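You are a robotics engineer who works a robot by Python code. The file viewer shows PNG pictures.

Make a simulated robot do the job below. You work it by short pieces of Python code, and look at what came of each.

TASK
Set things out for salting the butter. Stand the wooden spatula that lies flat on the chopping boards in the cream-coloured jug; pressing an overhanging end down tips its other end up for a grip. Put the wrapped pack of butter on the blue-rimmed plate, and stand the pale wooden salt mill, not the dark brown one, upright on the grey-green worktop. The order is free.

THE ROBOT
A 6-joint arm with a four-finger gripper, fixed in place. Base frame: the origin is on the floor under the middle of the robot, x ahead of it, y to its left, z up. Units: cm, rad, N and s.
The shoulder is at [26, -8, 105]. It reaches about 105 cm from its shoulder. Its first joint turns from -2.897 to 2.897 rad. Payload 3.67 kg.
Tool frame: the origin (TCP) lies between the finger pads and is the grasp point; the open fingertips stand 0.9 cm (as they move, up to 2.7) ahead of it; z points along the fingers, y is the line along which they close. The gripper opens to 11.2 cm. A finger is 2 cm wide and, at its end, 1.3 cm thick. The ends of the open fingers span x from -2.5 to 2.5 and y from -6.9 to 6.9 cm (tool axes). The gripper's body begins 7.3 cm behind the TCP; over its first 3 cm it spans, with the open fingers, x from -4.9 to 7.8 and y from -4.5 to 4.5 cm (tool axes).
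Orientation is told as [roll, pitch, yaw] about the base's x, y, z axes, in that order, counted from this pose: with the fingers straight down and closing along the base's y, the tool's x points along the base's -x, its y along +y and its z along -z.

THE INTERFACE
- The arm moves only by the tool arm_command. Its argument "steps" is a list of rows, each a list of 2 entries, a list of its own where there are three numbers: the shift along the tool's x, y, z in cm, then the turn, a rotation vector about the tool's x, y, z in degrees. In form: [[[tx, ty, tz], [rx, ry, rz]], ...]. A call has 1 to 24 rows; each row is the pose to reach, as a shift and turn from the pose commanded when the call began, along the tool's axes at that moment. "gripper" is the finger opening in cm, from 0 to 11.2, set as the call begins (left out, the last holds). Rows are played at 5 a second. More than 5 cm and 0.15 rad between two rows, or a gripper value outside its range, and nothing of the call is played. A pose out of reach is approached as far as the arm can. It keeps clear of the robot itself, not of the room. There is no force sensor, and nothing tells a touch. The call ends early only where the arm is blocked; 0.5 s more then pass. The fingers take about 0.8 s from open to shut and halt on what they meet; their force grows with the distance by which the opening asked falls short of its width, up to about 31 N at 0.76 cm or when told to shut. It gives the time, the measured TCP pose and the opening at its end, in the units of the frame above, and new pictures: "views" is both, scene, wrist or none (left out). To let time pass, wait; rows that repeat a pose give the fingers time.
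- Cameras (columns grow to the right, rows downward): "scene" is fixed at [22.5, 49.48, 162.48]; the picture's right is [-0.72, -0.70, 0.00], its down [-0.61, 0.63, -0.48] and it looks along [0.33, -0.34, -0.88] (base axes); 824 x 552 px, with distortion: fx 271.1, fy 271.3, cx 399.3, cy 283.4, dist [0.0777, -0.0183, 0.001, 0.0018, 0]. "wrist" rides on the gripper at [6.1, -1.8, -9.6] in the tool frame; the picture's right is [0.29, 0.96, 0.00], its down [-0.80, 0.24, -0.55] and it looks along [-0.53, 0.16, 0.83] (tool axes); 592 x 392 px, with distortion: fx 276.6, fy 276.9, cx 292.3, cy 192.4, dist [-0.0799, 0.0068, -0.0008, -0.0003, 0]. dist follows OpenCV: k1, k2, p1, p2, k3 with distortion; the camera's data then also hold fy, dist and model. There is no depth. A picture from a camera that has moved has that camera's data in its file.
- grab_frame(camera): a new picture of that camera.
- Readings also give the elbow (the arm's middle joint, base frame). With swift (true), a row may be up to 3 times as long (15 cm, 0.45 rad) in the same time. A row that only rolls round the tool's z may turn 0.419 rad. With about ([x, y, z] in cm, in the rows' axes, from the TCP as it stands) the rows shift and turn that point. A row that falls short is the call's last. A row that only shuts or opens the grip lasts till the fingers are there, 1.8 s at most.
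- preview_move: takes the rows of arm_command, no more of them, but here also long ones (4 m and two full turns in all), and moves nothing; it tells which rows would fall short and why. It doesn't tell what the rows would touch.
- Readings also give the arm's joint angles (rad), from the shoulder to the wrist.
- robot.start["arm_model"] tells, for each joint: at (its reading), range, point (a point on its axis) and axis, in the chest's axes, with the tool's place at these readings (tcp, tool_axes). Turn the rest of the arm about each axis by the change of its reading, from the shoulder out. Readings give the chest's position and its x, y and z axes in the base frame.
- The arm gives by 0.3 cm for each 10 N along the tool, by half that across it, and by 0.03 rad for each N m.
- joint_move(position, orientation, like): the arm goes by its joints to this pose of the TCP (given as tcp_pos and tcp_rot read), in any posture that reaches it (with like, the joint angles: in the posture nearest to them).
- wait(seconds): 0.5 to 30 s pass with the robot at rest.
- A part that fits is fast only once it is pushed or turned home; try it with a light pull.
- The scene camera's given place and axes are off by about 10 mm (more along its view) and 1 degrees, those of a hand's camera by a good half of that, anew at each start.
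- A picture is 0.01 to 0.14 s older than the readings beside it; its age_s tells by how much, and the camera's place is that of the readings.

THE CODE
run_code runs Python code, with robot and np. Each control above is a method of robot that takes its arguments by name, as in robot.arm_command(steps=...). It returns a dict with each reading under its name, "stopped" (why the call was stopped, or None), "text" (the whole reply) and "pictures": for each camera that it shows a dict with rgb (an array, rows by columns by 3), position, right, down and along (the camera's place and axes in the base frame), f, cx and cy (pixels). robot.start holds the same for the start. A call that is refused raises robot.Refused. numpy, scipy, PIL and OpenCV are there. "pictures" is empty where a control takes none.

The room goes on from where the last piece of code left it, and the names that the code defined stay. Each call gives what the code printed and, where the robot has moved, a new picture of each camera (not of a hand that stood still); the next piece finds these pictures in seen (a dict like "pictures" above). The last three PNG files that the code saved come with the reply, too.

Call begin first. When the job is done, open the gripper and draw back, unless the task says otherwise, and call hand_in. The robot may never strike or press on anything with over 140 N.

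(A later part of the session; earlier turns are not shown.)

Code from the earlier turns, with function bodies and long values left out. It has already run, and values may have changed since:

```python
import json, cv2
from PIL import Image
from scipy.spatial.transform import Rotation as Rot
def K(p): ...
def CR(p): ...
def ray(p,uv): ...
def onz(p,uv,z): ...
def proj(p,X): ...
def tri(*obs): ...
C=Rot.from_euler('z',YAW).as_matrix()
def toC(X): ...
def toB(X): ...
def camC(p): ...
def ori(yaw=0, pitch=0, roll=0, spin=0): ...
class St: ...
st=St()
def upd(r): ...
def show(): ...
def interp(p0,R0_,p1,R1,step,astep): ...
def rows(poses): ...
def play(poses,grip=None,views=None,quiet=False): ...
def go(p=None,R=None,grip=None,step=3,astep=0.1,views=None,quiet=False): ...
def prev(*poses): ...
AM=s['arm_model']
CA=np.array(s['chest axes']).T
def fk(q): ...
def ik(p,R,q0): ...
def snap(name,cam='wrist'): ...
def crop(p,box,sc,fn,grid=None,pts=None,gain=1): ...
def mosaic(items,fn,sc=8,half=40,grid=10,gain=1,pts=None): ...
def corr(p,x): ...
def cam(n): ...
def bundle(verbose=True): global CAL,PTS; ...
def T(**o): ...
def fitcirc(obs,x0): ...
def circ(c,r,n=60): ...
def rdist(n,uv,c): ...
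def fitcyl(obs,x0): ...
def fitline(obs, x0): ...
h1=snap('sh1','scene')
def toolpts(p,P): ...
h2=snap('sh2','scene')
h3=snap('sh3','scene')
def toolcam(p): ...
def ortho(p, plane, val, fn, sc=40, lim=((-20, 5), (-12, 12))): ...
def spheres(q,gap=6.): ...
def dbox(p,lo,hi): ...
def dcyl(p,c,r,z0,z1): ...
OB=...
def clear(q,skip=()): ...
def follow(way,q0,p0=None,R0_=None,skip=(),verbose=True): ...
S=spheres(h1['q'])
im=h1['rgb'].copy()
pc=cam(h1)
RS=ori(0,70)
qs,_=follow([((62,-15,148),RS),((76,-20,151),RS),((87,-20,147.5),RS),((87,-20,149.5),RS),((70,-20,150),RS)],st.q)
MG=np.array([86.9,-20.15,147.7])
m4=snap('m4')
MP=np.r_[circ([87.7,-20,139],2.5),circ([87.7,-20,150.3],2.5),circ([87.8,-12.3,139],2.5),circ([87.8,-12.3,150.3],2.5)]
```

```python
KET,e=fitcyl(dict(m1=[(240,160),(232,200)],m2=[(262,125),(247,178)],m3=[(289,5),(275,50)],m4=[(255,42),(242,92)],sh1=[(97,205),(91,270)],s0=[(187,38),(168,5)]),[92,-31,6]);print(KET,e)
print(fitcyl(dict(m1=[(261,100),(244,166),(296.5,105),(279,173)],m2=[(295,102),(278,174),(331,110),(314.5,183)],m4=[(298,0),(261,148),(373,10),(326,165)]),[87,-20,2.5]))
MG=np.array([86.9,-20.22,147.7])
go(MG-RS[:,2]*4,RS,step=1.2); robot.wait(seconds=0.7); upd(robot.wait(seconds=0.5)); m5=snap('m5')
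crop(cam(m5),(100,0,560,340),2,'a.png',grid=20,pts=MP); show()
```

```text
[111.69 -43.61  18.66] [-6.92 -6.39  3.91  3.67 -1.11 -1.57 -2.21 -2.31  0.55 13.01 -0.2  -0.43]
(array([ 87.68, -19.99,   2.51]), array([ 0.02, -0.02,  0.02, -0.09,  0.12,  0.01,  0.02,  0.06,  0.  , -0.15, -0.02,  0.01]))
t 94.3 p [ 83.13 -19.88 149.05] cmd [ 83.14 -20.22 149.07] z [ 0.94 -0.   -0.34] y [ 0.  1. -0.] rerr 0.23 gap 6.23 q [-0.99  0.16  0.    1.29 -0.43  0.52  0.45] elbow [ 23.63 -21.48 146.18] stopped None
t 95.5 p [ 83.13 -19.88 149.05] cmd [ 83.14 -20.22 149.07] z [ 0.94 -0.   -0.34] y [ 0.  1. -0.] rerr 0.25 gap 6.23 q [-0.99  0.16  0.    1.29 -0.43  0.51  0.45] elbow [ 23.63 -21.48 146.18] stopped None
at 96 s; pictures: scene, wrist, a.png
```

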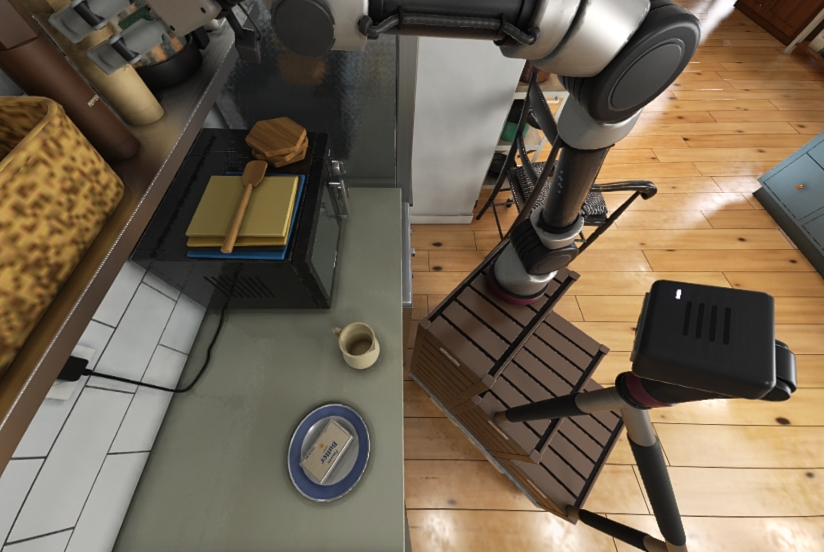

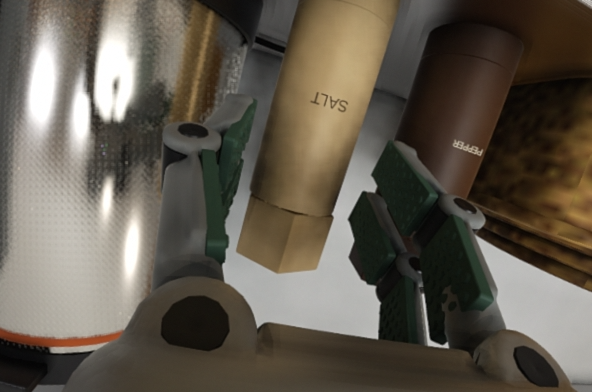

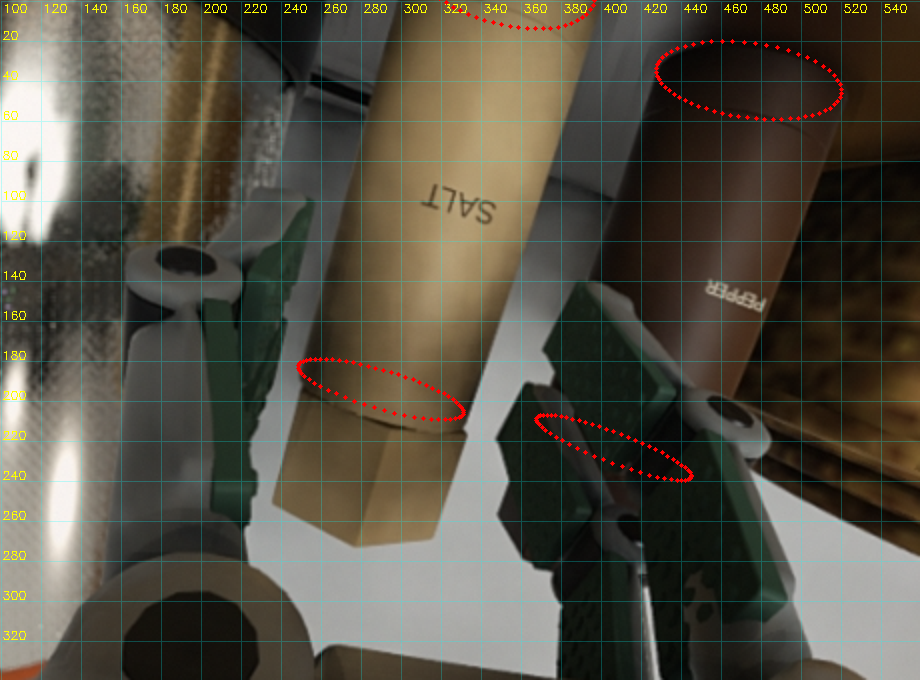

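```python
KET,e=fitcyl(dict(m1=[(240,160),(232,200)],m2=[(262,125),(247,178)],m3=[(289,5),(275,50)],m4=[(255,42),(242,92)],m5=[(249,42),(237,92)],s0=[(187,38),(168,5)]),[92,-31,6]);print(KET,e)
print([round(np.linalg.norm(np.array(p)-KET[:2])-KET[2],2) for p in[(89.8,-24.5),(85.2,-25.3)]])
assert np.linalg.norm(np.array((89.8,-24.5))-KET[:2])-KET[2]>0.6
MG=np.array([86.85,-20.42,147.45])
go(MG-RS[:,2]*4,RS,step=1); 
go(MG-RS[:,2]*2,RS,step=0.7);
go(MG,RS,step=0.7); robot.wait(seconds=0.5); upd(robot.wait(seconds=0.5)); m6=snap('m6')
crop(cam(m6),(100,0,560,340),2,'a.png',grid=20,pts=MP); show()
```

```text
[ 93.33 -33.37   8.02] [-0.29  0.08  0.11 -0.07 -0.2  -0.52  0.17  0.11  0.29  0.31  0.09 -0.09]
[np.float64(1.53), np.float64(3.44)]
t 96.5 p [ 83.1  -20.21 148.95] cmd [ 83.09 -20.42 148.82] z [ 0.94 -0.   -0.34] y [ 0.  1. -0.] rerr 0.25 gap 6.23 q [-0.98  0.16  0.    1.3  -0.43  0.5   0.45] elbow [ 23.54 -21.55 146.14] stopped None
t 97.5 p [ 84.85 -20.32 148.34] cmd [ 84.97 -20.42 148.13] z [ 0.94 -0.   -0.34] y [ 0.  1. -0.] rerr 0.27 gap 6.23 q [-0.98  0.2   0.    1.26 -0.41  0.5   0.43] elbow [ 25.32 -21.44 145.68] stopped None
t 98.5 p [ 86.78 -20.18 147.55] cmd [ 86.85 -20.42 147.45] z [ 0.94 -0.   -0.35] y [ 0.  1. -0.] rerr 0.38 gap 6.23 q [-0.97  0.25  0.    1.21 -0.4   0.5   0.42] elbow [ 27.23 -21.   144.95] stopped None
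t 99.5 p [ 86.76 -20.17 147.57] cmd [ 86.85 -20.42 147.45] z [ 0.94 -0.   -0.34] y [ 0.  1. -0.] rerr 0.26 gap 6.23 q [-0.97  0.25  0.    1.21 -0.4   0.5   0.42] elbow [ 27.   -20.97 145.03] stopped None
at 99 s; pictures: scene, wrist, a.png
```

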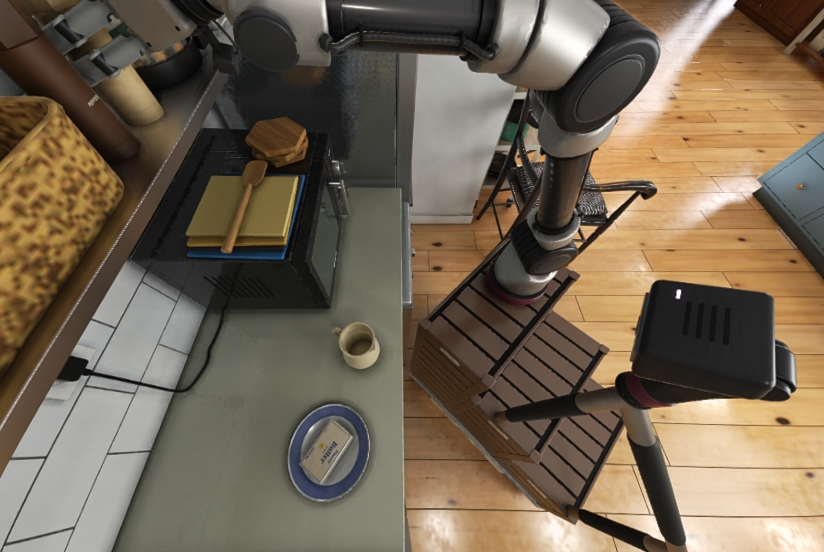

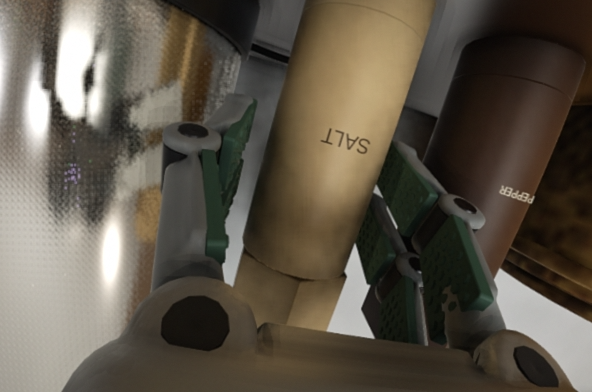

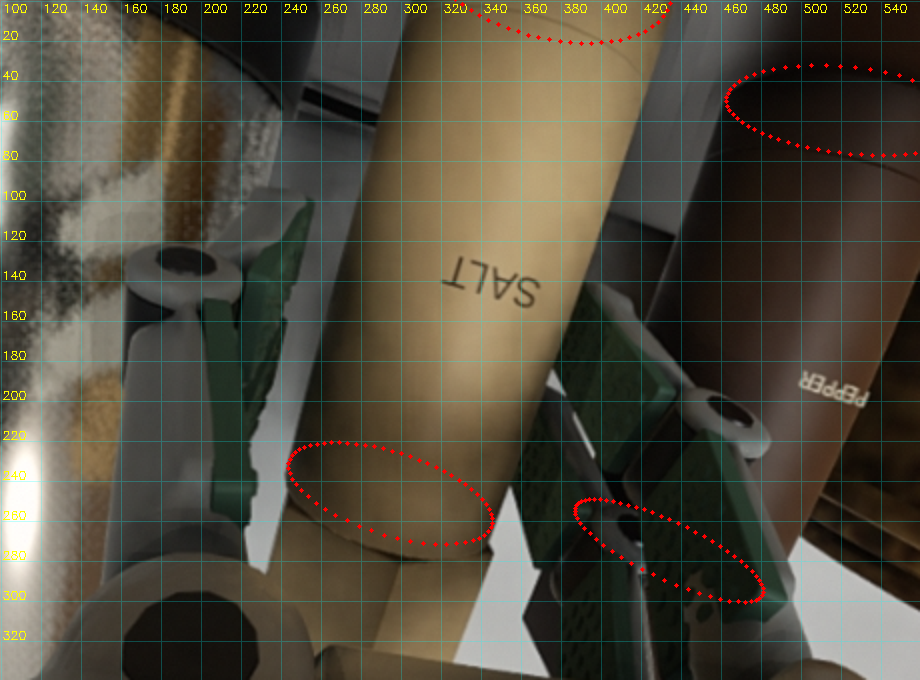

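```python
MG=np.array([87.15,-20.27,147.45]); go(MG,RS,quiet=True)
go(grip=5.4,quiet=True); go(grip=4.1); upd(robot.wait(seconds=0.5)); show(); GZ=st.p.copy(); m7=snap('m7')
go(MG+[0,0,1.6],step=0.6); robot.wait(seconds=0.5); m8=snap('m8')
crop(cam(m7),(100,0,560,340),2,'a.png',grid=20,pts=MP)
```

```text
t 101.5 p [ 86.91 -20.   147.51] cmd [ 87.15 -20.27 147.45] z [ 0.94 -0.   -0.35] y [ 0.  1. -0.] rerr 0.28 gap 5.15 q [-0.97  0.26  0.    1.2  -0.4   0.51  0.42] elbow [ 27.45 -21.06 145.23] stopped None
t 102.0 p [ 86.91 -20.   147.51] cmd [ 87.15 -20.27 147.45] z [ 0.94 -0.   -0.35] y [ 0.  1. -0.] rerr 0.28 gap 5.15 q [-0.97  0.26  0.    1.2  -0.4   0.51  0.42] elbow [ 27.45 -21.06 145.23] stopped None
t 102.9 p [ 87.03 -20.24 149.  ] cmd [ 87.15 -20.27 149.05] z [ 0.94 -0.   -0.35] y [-0.  1. -0.] rerr 0.27 gap 5.15 q [-0.97  0.28  0.    1.12 -0.36  0.56  0.38] elbow [ 28.61 -21.11 144.44] stopped None
at 103 s; pictures: scene, wrist, a.png
```

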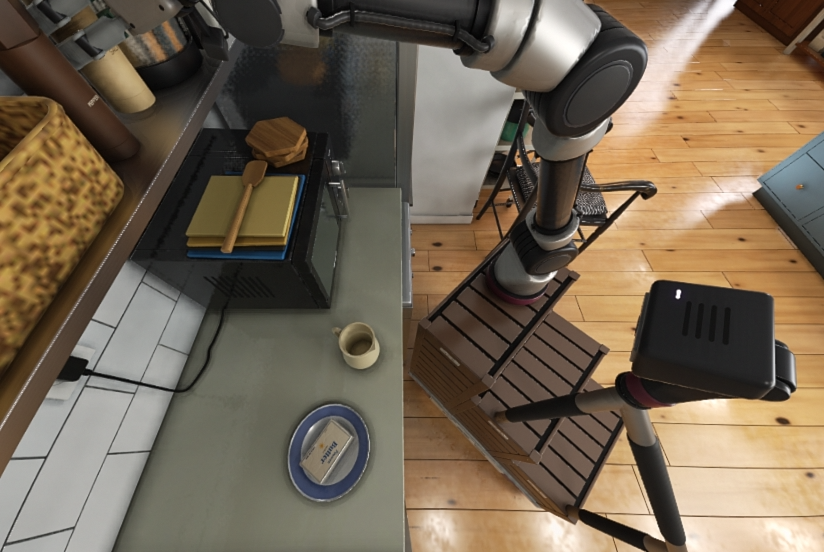

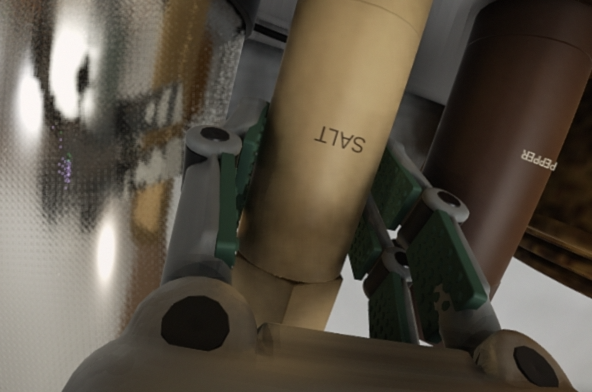

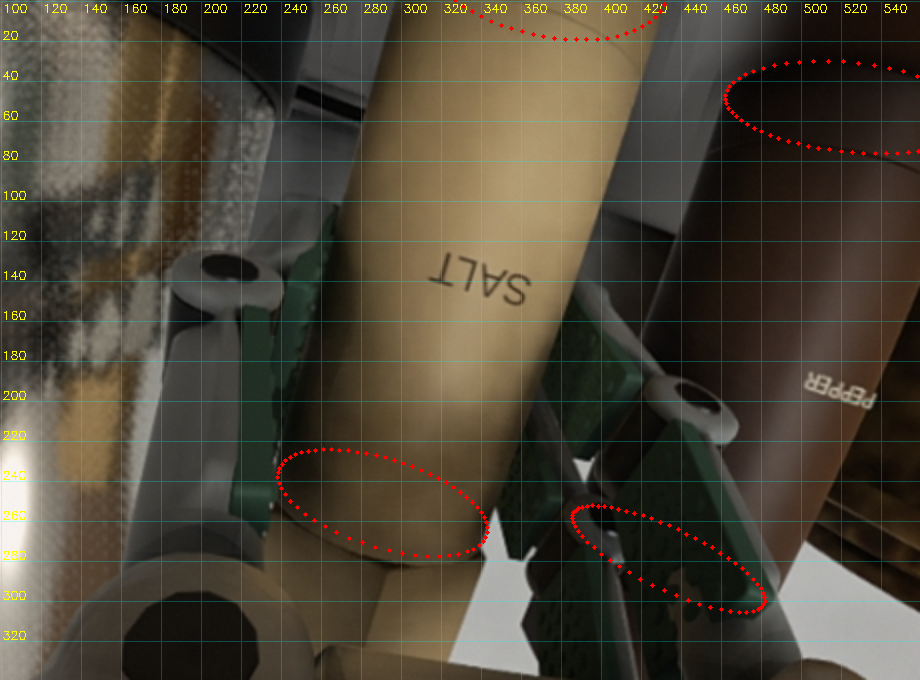

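```python
go((80,-20.3,149.5),step=1.2,quiet=True); go((68,-20.3,150),step=2)
RP=ori(72,70)
way=[((66,-10,142),ori(50,70)),((67,14,128),RP),((74,25,114),RP),((84.5,28,105),RP),((84.5,28,97.4),RP),(np.array((84.5,28,97.4))-RP[:,2]*5,RP),((81,23,110),RP),((70,14,124),RP)]
_=follow(way,st.q)
prev(*way)
```

```text
t 107.5 p [ 67.9  -20.34 150.21] cmd [ 68.  -20.3 150. ] z [ 0.94 -0.   -0.35] y [ 0.  1. -0.] rerr 0.43 gap 5.15 q [-1.07 -0.2   0.    1.68 -0.57  0.53  0.61] elbow [  8.61 -25.17 147.48] stopped None
[ 66. -10. 142.] q [-0.78 -0.07  0.    1.52  1.05  0.97 -1.16] err 0.00 dq 0.27 min|q5| 0.47 worst (np.float64(16.2), 'body', 'shelf') end (np.float64(16.2), 'body', 'shelf')
[ 67.  14. 128.] q [-1.16  0.23  0.    1.53  1.27  0.86 -1.51] err 0.00 dq 0.04 min|q5| 0.86 worst (np.float64(12.2), 'body', 'shelf') end (np.float64(12.3), 'body', 'shelf')
[ 74.  25. 114.] q [-1.26  0.58  0.    1.35  1.45  0.72 -1.73] err 0.00 dq 0.06 min|q5| 0.72 worst (np.float64(7.3), 'elbow', 'head') end (np.float64(7.3), 'elbow', 'head')
[ 84.5  28.  105. ] q [-1.24  0.93  0.    0.94  1.38  0.75 -1.65] err 0.00 dq 0.10 min|q5| 0.72 worst (np.float64(7.1), 'wrist', 'shelf') end (np.float64(8.8), 'wrist', 'jug')
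[84.5 28.  97.4] q [-1.22  1.03  0.    0.96  1.5   0.75 -1.82] err 0.00 dq 0.06 min|q5| 0.75 worst (np.float64(3.5), 'cam', 'top') end (np.float64(3.5), 'cam', 'top')
[83.05 23.53 99.11] q [-1.17  0.93  0.    1.12  1.54  0.79 -1.91] err 0.00 dq 0.08 min|q5| 0.77 worst (np.float64(3.3), 'wrist', 'jug') end (np.float64(3.3), 'wrist', 'jug')
[ 81.  23. 110.] q [-1.19  0.75  0.    1.16  1.41  0.79 -1.71] err 0.00 dq 0.06 min|q5| 0.79 worst (np.float64(4.4), 'wrist', 'jug') end (np.float64(6.1), 'wrist', 'shelf')
[ 70.  14. 124.] q [-1.13  0.32  0.    1.51  1.32  0.86 -1.61] err 0.00 dq 0.07 min|q5| 0.80 worst (np.float64(4.7), 'wrist', 'shelf') end (np.float64(10.6), 'wrist', 'boards')
every row is in reach
at 108 s; pictures: scene, wrist
```

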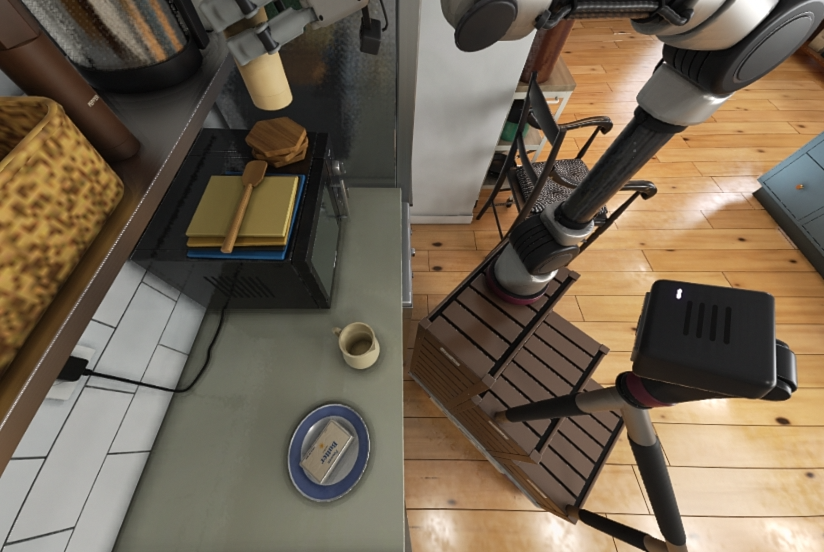

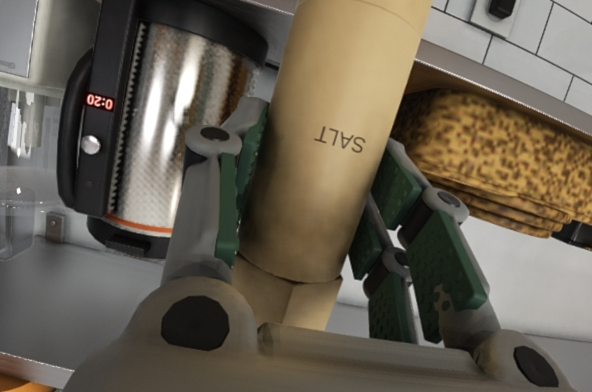

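```python
go(*way[0],step=2,astep=0.05,quiet=True); go(*way[1],step=2.5,astep=0.06,quiet=True); go(*way[2],step=2,quiet=True); go(*way[3],step=1.5)
go((84.5,28,100.5),step=1.2); robot.wait(seconds=0.5); snap('m9'); s2=snap('s2','scene')
crop(cam(s2),(100,300,400,552),4,'a.png',gain=1.2)
```

```text
t 119.9 p [ 84.44  28.08 105.  ] cmd [ 84.5  28.  105. ] z [ 0.29  0.89 -0.34] y [-0.95  0.31  0.  ] rerr 0.2 gap 5.15 q [-1.24  0.92  0.    0.95  1.38  0.75 -1.65] elbow [ 45.53  -7.51 127.5 ] stopped None
t 121.1 p [ 84.54  28.17 100.27] cmd [ 84.5  28.  100.5] z [ 0.29  0.89 -0.34] y [-0.95  0.31  0.  ] rerr 0.29 gap 5.15 q [-1.23  0.98  0.    0.96  1.46  0.74 -1.75] elbow [ 46.58  -7.56 125.61] stopped None
at 122 s; pictures: scene, wrist, a.png
```

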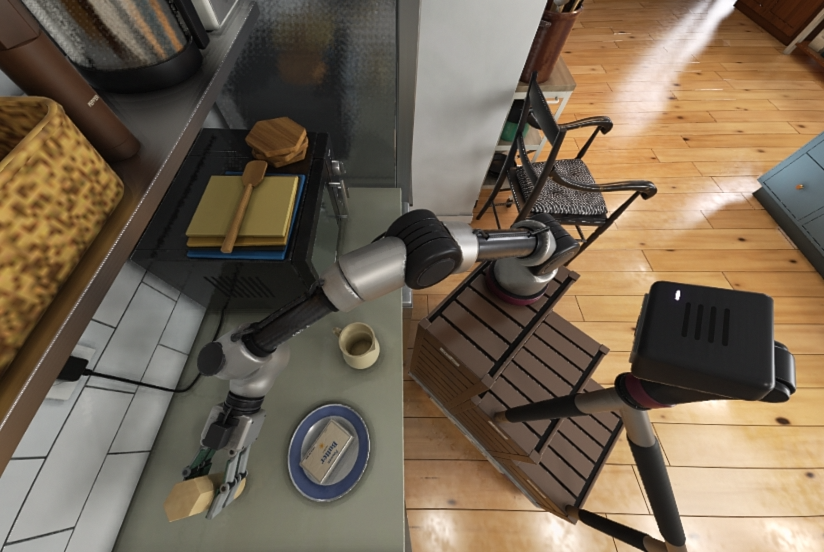

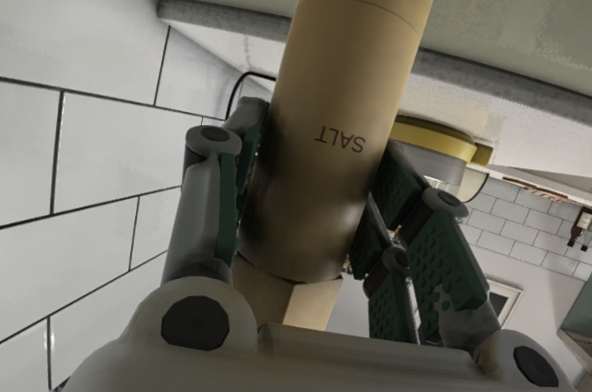

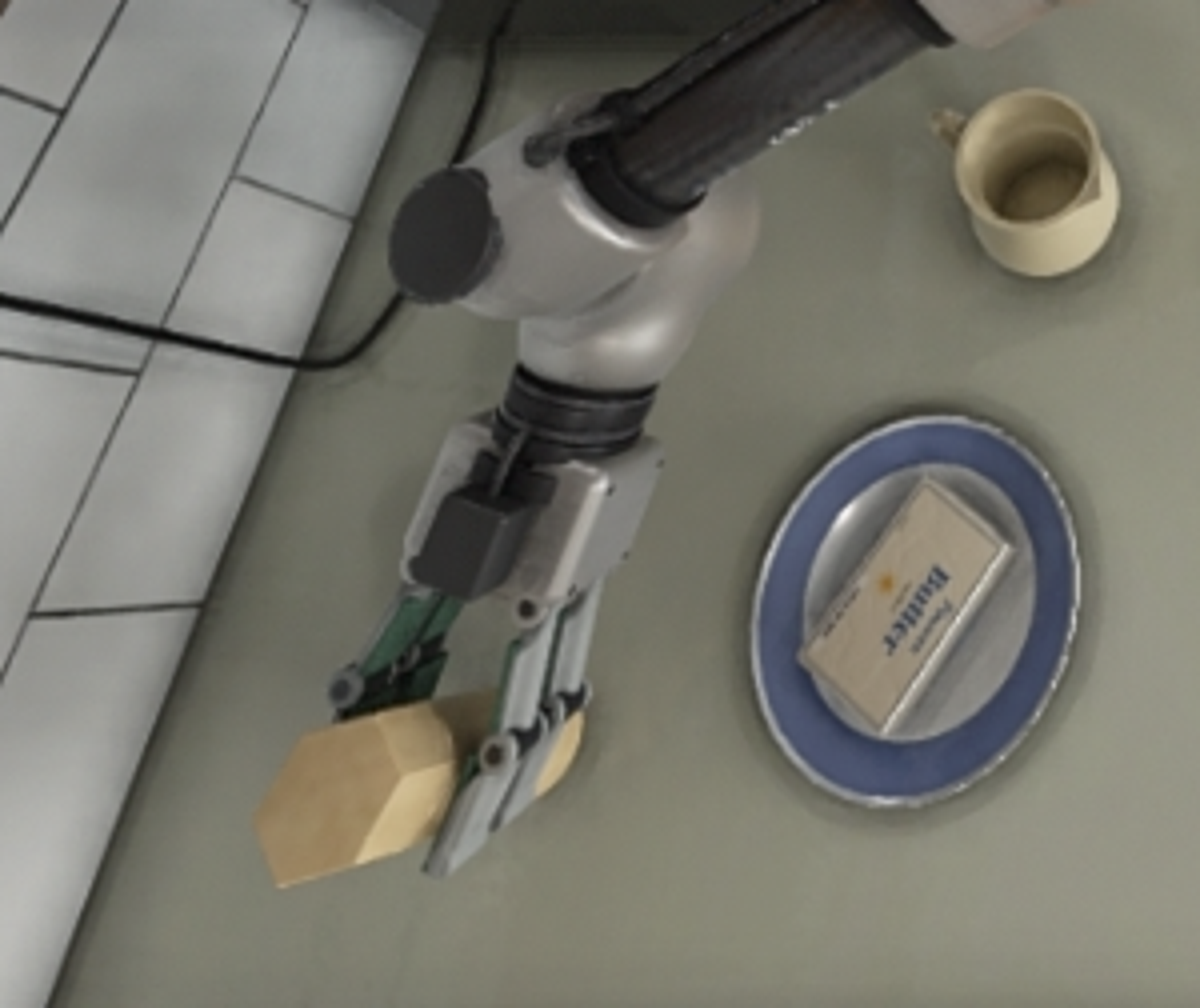

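```python
for z in (98.6,98.0,97.7,97.45,97.2,96.95):
    go((84.5,28,z),step=0.7,quiet=True); upd(robot.wait(seconds=0.6)); print(z,st.p,st.R[:,2],round(st.p[2]-z,2))
    if st.p[2]-z>0.27: break
snap('m10'); show()
```

```text
98.6 [84.46 28.07 98.38] [ 0.29  0.89 -0.34] -0.22
98.0 [84.33 28.06 97.94] [ 0.29  0.89 -0.34] -0.06
97.7 [84.36 28.07 97.62] [ 0.29  0.89 -0.34] -0.08
97.45 [84.52 28.05 97.44] [ 0.29  0.89 -0.34] -0.01
97.2 [84.52 28.07 97.44] [ 0.29  0.89 -0.35] 0.24
96.95 [84.52 28.07 97.44] [ 0.29  0.89 -0.35] 0.49
t 128.4 p [84.52 28.07 97.44] cmd [84.5  28.   96.95] z [ 0.29  0.89 -0.35] y [-0.95  0.31 -0.  ] rerr 0.24 gap 5.15 q [-1.23  1.02  0.    0.96  1.49  0.74 -1.81] elbow [ 47.41  -7.04 123.53] stopped None
at 128 s; pictures: scene, wrist
```

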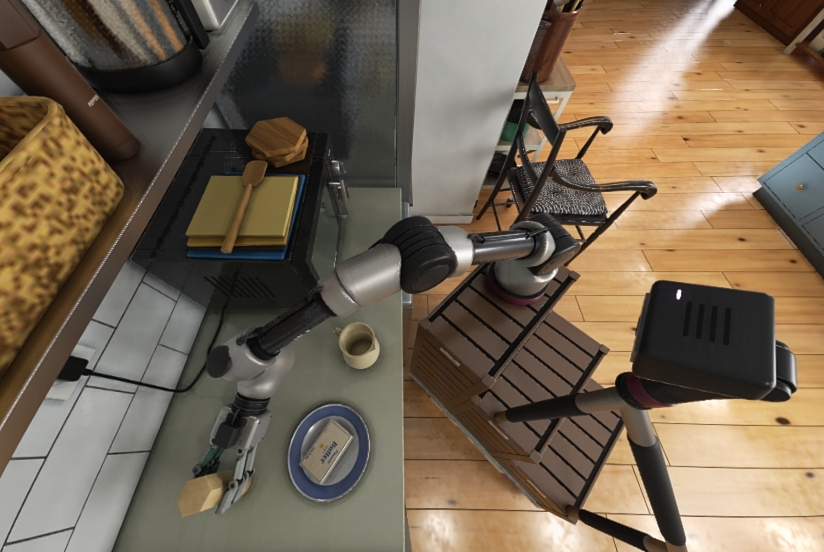

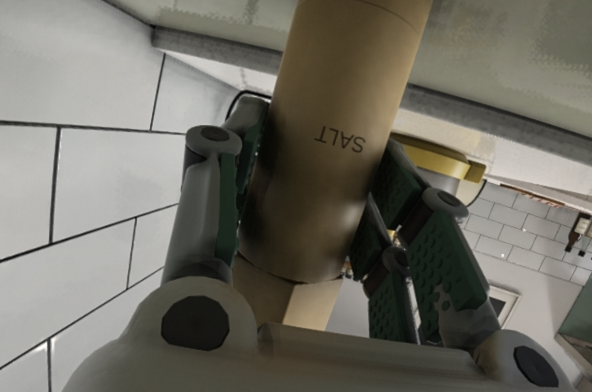

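```python
go((84.5,28.05,97.4),quiet=True); robot.wait(seconds=0.5)
go(grip=5.8,quiet=True); go(grip=9,quiet=True); robot.wait(seconds=0.5)
go(st.cp-RP[:,2]*5+[0,0,1],step=1.2,quiet=True); go((81,22,110),step=2,quiet=True); go((70,13,124),step=2.5)
```

```text
t 136.8 p [ 70.03  13.33 124.02] cmd [ 70.  13. 124.] z [ 0.29  0.89 -0.35] y [-0.95  0.31  0.  ] rerr 0.37 gap 9.0 q [-1.12  0.31  0.    1.51  1.31  0.87 -1.6 ] elbow [ 28.55 -18.38 143.97] stopped None
at 137 s; pictures: scene, wrist
```

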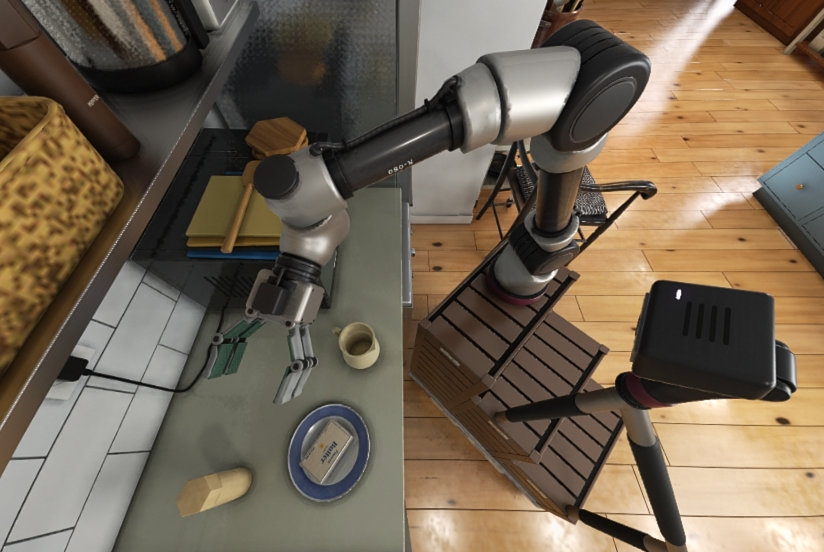

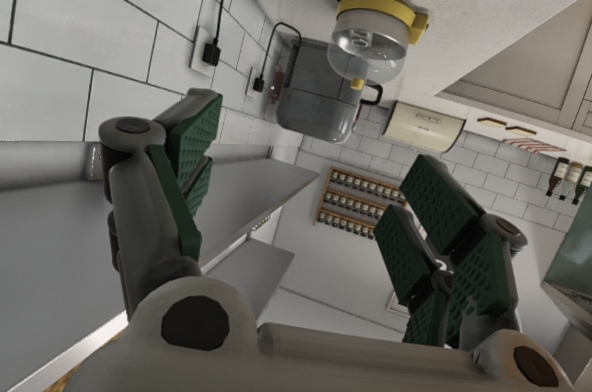

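```python
OB['salt']=lambda p:dcyl(p,(84.7,28.8),2.8,89,104.3)
print('orange',T(s0=(285.3,242),w1=(370,204.5),w7=(281.5,173.5),w8=(375.5,137.5)),T(s0=(186.5,243),w7=(347,239.5),w1=(330,245)))
print('blue',T(s0=(283,256.5),w1=(380,200),w7=(303.5,158.5),w8=(391.5,135)),T(s0=(186.5,254),w7=(356.5,229.5)))
print('end corners',T(s0=(232,250),w1=(362.5,237),w2=(378.5,28),w7=(340,215.5),w8=(364.5,199)),T(s0=(220.5,248.5),w1=(360,242.5),w2=(374,36.5),w7=(343,225),w8=(359.5,208.5)))
BOX=np.array([-4.6,0,-8.6])
def tcpB(B,R): return np.array(B,float)-R@BOX
for yaw in (90,95,100,105):
  for phi in (0,5,10):
    R=ori(yaw,-(90-phi)); p=tcpB((84.2,-11.3,119.2),R); p2=tcpB((84.2,-11.3,121.5),R)
    q,e=ik(p,R,[-1.3,1,0,.5,-1.57,1.8,-1.3]); q2,e2=ik(p2,R,q); print(yaw,phi,p,q,round(e,2),round(e2,2),clear(q,('boards',)),clear(q2,('boards',)))
```

```text
orange (array([ 74.37, -13.56, 118.19]), array([0.21, 0.15, 0.14, 0.15])) (array([ 93.16, -12.78, 118.31]), array([0.08, 0.06, 0.1 ]))
blue (array([ 75.02, -11.26, 116.31]), array([0.19, 0.2 , 0.14, 0.11])) (array([ 93.81, -11.41, 116.41]), array([0.02, 0.02]))
end corners (array([ 83.3 , -10.26, 119.53]), array([0.26, 0.18, 0.12, 0.33, 0.1 ])) (array([ 84.8 , -10.17, 120.13]), array([0.06, 0.18, 0.1 , 0.11, 0.13]))
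90 0 [ 84.2 -19.9 123.8] [-1.16  0.97  0.    0.93 -1.44  1.93 -1.22] 0.0 0.0 (np.float64(3.4), 'box', 'mw') (np.float64(1.9), 'cam', 'shelf')
90 5 [ 84.2  -20.27 123.03] [-1.16  0.96  0.    0.91 -1.36  1.91 -1.22] 0.0 0.0 (np.float64(3.5), 'box', 'mw') (np.float64(1.7), 'cam', 'shelf')
90 10 [ 84.2  -20.57 122.24] [-1.16  0.95  0.    0.9  -1.29  1.88 -1.22] 0.0 0.0 (np.float64(3.4), 'wrist', 'shelf') (np.float64(1.0), 'wrist', 'shelf')
95 0 [ 84.95 -19.87 123.8 ] [-1.16  0.92  0.    1.03 -1.46  1.85 -1.18] 0.0 0.0 (np.float64(3.4), 'box', 'mw') (np.float64(1.9), 'cam', 'shelf')
95 5 [ 84.98 -20.23 123.03] [-1.16  0.91  0.    1.01 -1.38  1.82 -1.18] 0.0 0.0 (np.float64(3.5), 'box', 'mw') (np.float64(1.7), 'cam', 'shelf')
95 10 [ 85.01 -20.53 122.24] [-1.16  0.9   0.    0.99 -1.3   1.79 -1.19] 0.0 0.0 (np.float64(3.4), 'wrist', 'shelf') (np.float64(1.1), 'wrist', 'shelf')
100 0 [ 85.69 -19.77 123.8 ] [-1.16  0.87  0.    1.12 -1.48  1.77 -1.14] 0.0 0.0 (np.float64(3.4), 'box', 'mw') (np.float64(1.9), 'cam', 'shelf')
100 5 [ 85.76 -20.13 123.03] [-1.16  0.86  0.    1.1  -1.41  1.73 -1.15] 0.0 0.0 (np.float64(3.5), 'box', 'mw') (np.float64(1.7), 'cam', 'shelf')
100 10 [ 85.81 -20.43 122.24] [-1.16  0.86  0.    1.08 -1.33  1.71 -1.17] 0.0 0.0 (np.float64(3.4), 'wrist', 'shelf') (np.float64(1.1), 'wrist', 'shelf')
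105 0 [ 86.43 -19.61 123.8 ] [-1.16  0.83  0.    1.2  -1.51  1.68 -1.11] 0.0 0.0 (np.float64(3.4), 'box', 'mw') (np.float64(1.9), 'cam', 'shelf')
105 5 [ 86.52 -19.96 123.03] [-1.16  0.82  0.    1.18 -1.44  1.65 -1.13] 0.0 0.0 (np.float64(3.5), 'box', 'mw') (np.float64(1.7), 'cam', 'shelf')
105 10 [ 86.6  -20.25 122.24] [-1.16  0.81  0.    1.16 -1.36  1.62 -1.15] 0.0 0.0 (np.float64(3.4), 'wrist', 'shelf') (np.float64(1.1), 'wrist', 'shelf')
at 137 s; pictures: none, as the robot has not moved
```

```python
RT=ori(91,-87)
way=[((64,8,122),ori(80,20)),((63,0,122),ori(91,-30)),((63,-14,126),ori(91,-70)),((68,-20,127),RT),(tcpB((76,-11.3,122),RT),RT),(tcpB((84.1,-11.3,121.6),RT),RT),(tcpB((84.1,-11.3,119),RT),RT)]
_=follow(way,st.q)
prev(*way)
```

```text
[ 64.   8. 122.] q [-1.35  0.31  0.    1.31  0.26  1.28 -0.87] err 0.00 dq 0.15 min|q5| 0.88 worst (np.float64(9.2), 'elbow', 'head') end (np.float64(9.2), 'elbow', 'head')
[ 63.   0. 122.] q [-1.5   0.47  0.    1.24 -0.4   1.78 -0.87] err 0.00 dq 0.08 min|q5| 1.35 worst (np.float64(2.9), 'elbow', 'head') end (np.float64(2.9), 'elbow', 'head')
[ 63. -14. 126.] q [-1.42  0.42  0.    1.61 -0.94  1.92 -0.88] err 0.00 dq 0.08 min|q5| 1.81 worst (np.float64(3.0), 'elbow', 'head') end (np.float64(5.5), 'elbow', 'head')
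[ 68. -20. 127.] q [-1.28  0.5   0.    1.66 -1.24  1.94 -0.91] err 0.00 dq 0.10 min|q5| 1.93 worst (np.float64(5.7), 'body', 'boards') end (np.float64(5.7), 'body', 'boards')
[ 76.15 -20.13 126.14] q [-1.21  0.69  0.    1.36 -1.32  1.91 -1.04] err 0.00 dq 0.11 min|q5| 1.91 worst (np.float64(2.5), 'cam', 'shelf') end (np.float64(2.5), 'cam', 'shelf')
[ 84.25 -20.13 125.74] q [-1.16  0.95  0.    0.89 -1.42  1.91 -1.27] err 0.00 dq 0.19 min|q5| 1.91 worst (np.float64(1.4), 'cam', 'shelf') end (np.float64(1.7), 'cam', 'shelf')
[ 84.25 -20.13 123.14] q [-1.16  0.95  0.    0.95 -1.39  1.9  -1.2 ] err 0.00 dq 0.07 min|q5| 1.90 worst (np.float64(0.7), 'box', 'boards') end (np.float64(0.7), 'box', 'boards')
every row is in reach
at 137 s; pictures: scene, wrist
```

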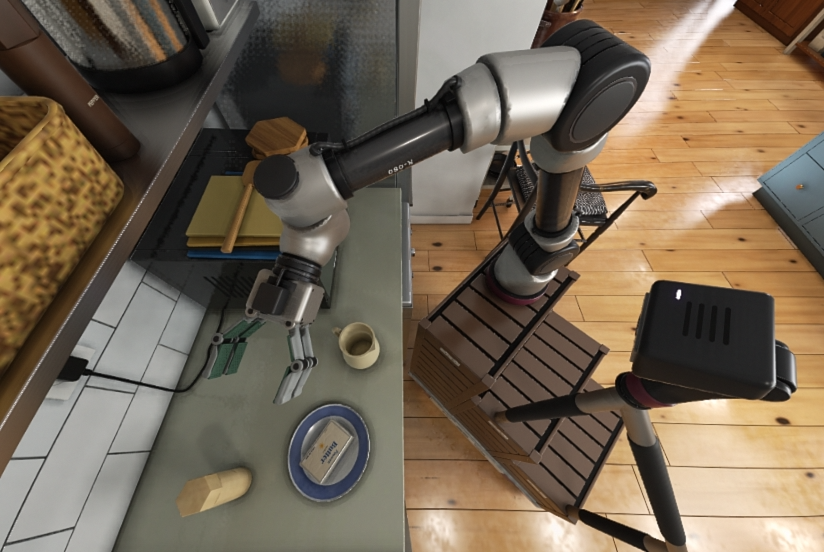

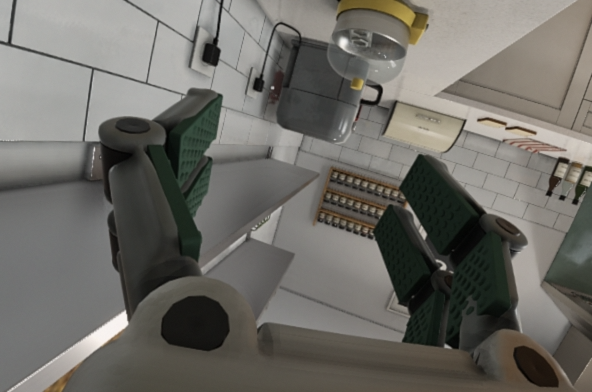

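```python
go(*way[0],grip=6,astep=0.08,quiet=True); robot.wait(seconds=0.5); snap('j1')
go(*way[1],astep=0.08,quiet=True); go(*way[2],astep=0.08,quiet=True); go(*way[3],step=2,astep=0.06,quiet=True)
go(tcpB((74,-11.3,122),RT),RT,step=1.5); upd(robot.wait(seconds=0.7)); snap('p1'); snap('sp1','scene')
SP=np.array([[84.05,-10.2,120.2],[84.2,-28.1,120.0],[83.9,-36.3,119.9]]+[PTS[k] for k in('tA','tB','tC','tD')])
crop(cam('p1'),(0,0,592,392),2,'a.png',grid=50,pts=SP,gain=1.3)
crop(cam('sp1'),(150,120,370,330),5,'b.png',grid=20,pts=np.r_[SP,[st.p+st.R@BOX]],gain=1.3)
```

```text
t 147.9 p [ 74.28 -20.02 126.3 ] cmd [ 74.15 -20.13 126.14] z [ 0.02 -1.   -0.05] y [-1.   -0.02  0.  ] rerr 0.15 gap 6.0 q [-1.23  0.64  0.    1.44 -1.3   1.93 -1.  ] elbow [ 38.67 -11.25 136.83] stopped None
at 149 s; pictures: scene, wrist, a.png, b.png
```

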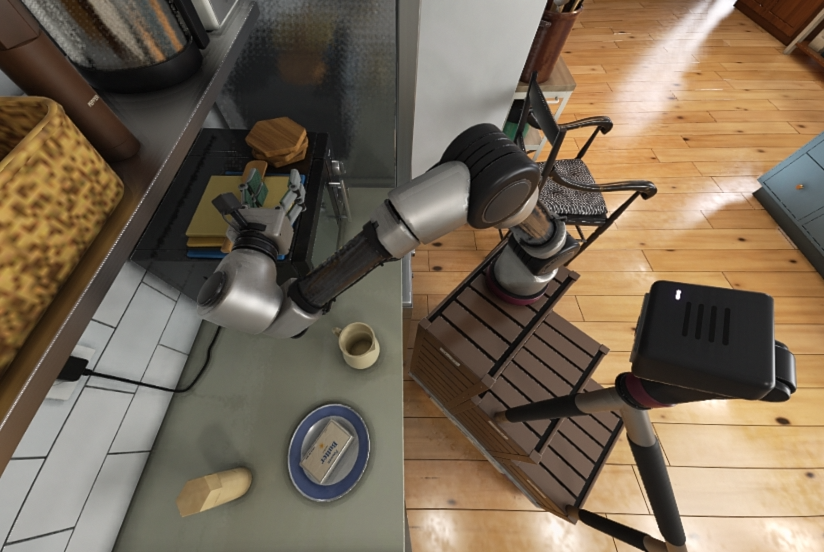

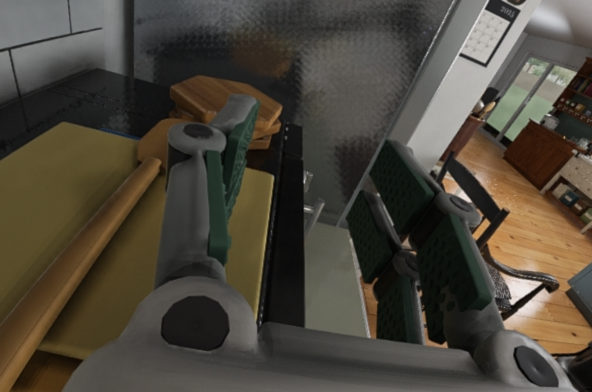

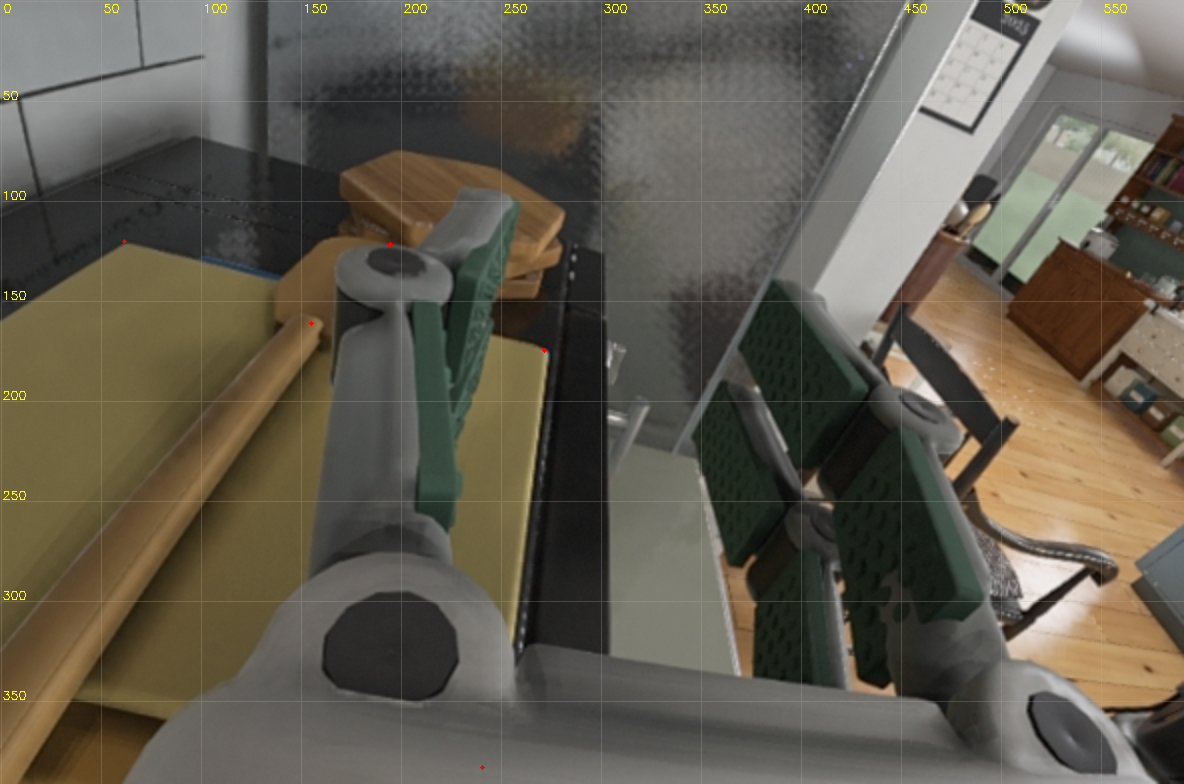

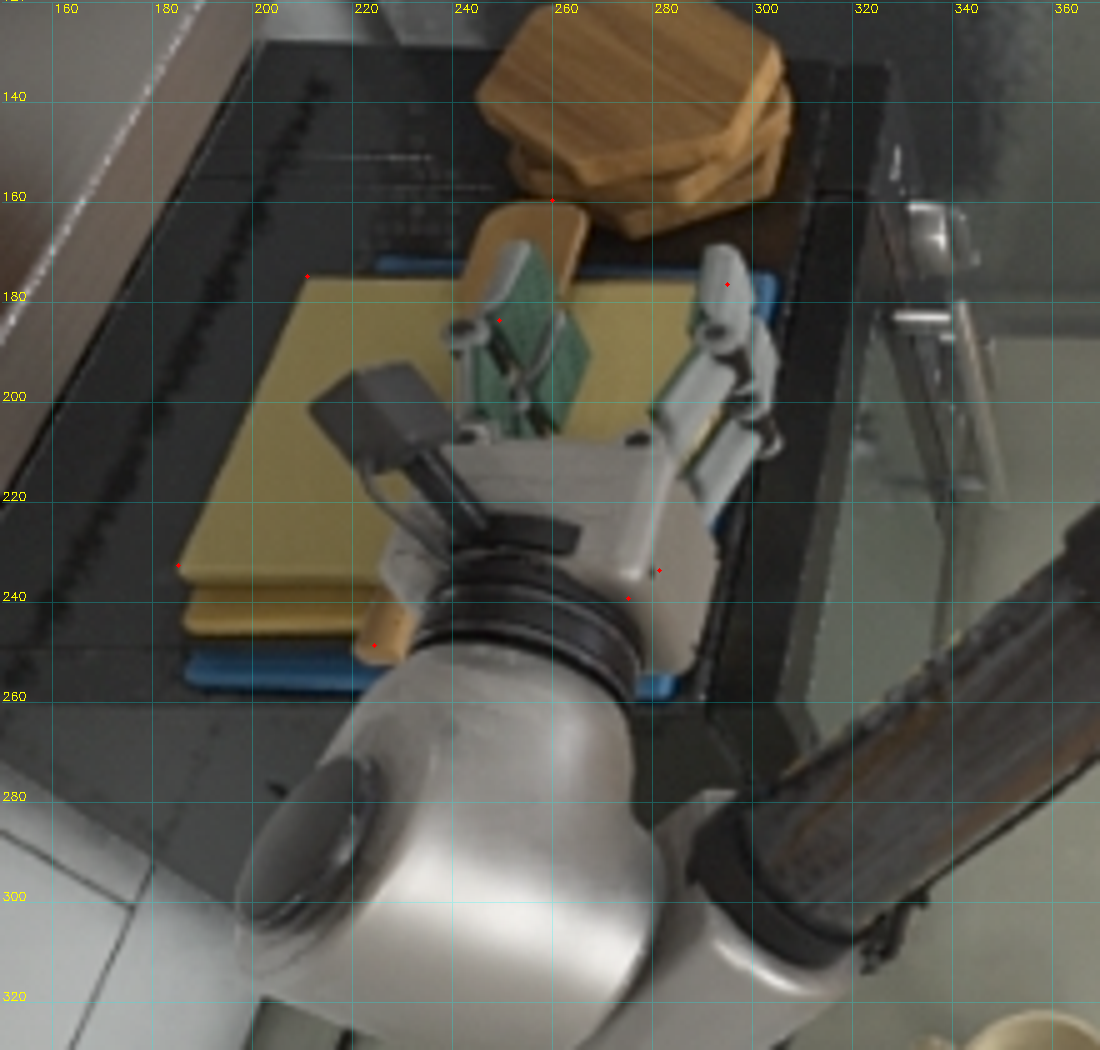

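```python
go(tcpB((79,-11.4,121.8),RT),RT,step=1.2); go(tcpB((84.05,-11.4,121.7),RT),RT,step=1); upd(robot.wait(seconds=0.7)); snap('p2'); snap('sp2','scene')
print('B',st.p+st.R@BOX)
crop(cam('p2'),(150,60,450,360),4,'a.png',grid=20,pts=SP,gain=1.3)
crop(cam('sp2'),(130,120,350,330),5,'b.png',grid=20,pts=np.r_[SP,[st.p+st.R@BOX]],gain=1.3)
```

```text
t 150.1 p [ 79.02 -20.18 125.96] cmd [ 79.15 -20.23 125.94] z [ 0.02 -1.   -0.05] y [-1.   -0.02  0.  ] rerr 0.21 gap 6.0 q [-1.19  0.76  0.    1.23 -1.35  1.91 -1.1 ] elbow [ 42.59 -10.72 132.89] stopped None
t 151.7 p [ 84.03 -19.99 125.94] cmd [ 84.2  -20.23 125.84] z [ 0.02 -1.   -0.05] y [-1.   -0.02  0.  ] rerr 0.21 gap 6.0 q [-1.16  0.93  0.    0.91 -1.42  1.91 -1.26] elbow [ 46.91 -10.23 127.22] stopped None
B [ 83.83 -11.15 121.76]
at 152 s; pictures: scene, wrist, a.png, b.png
```

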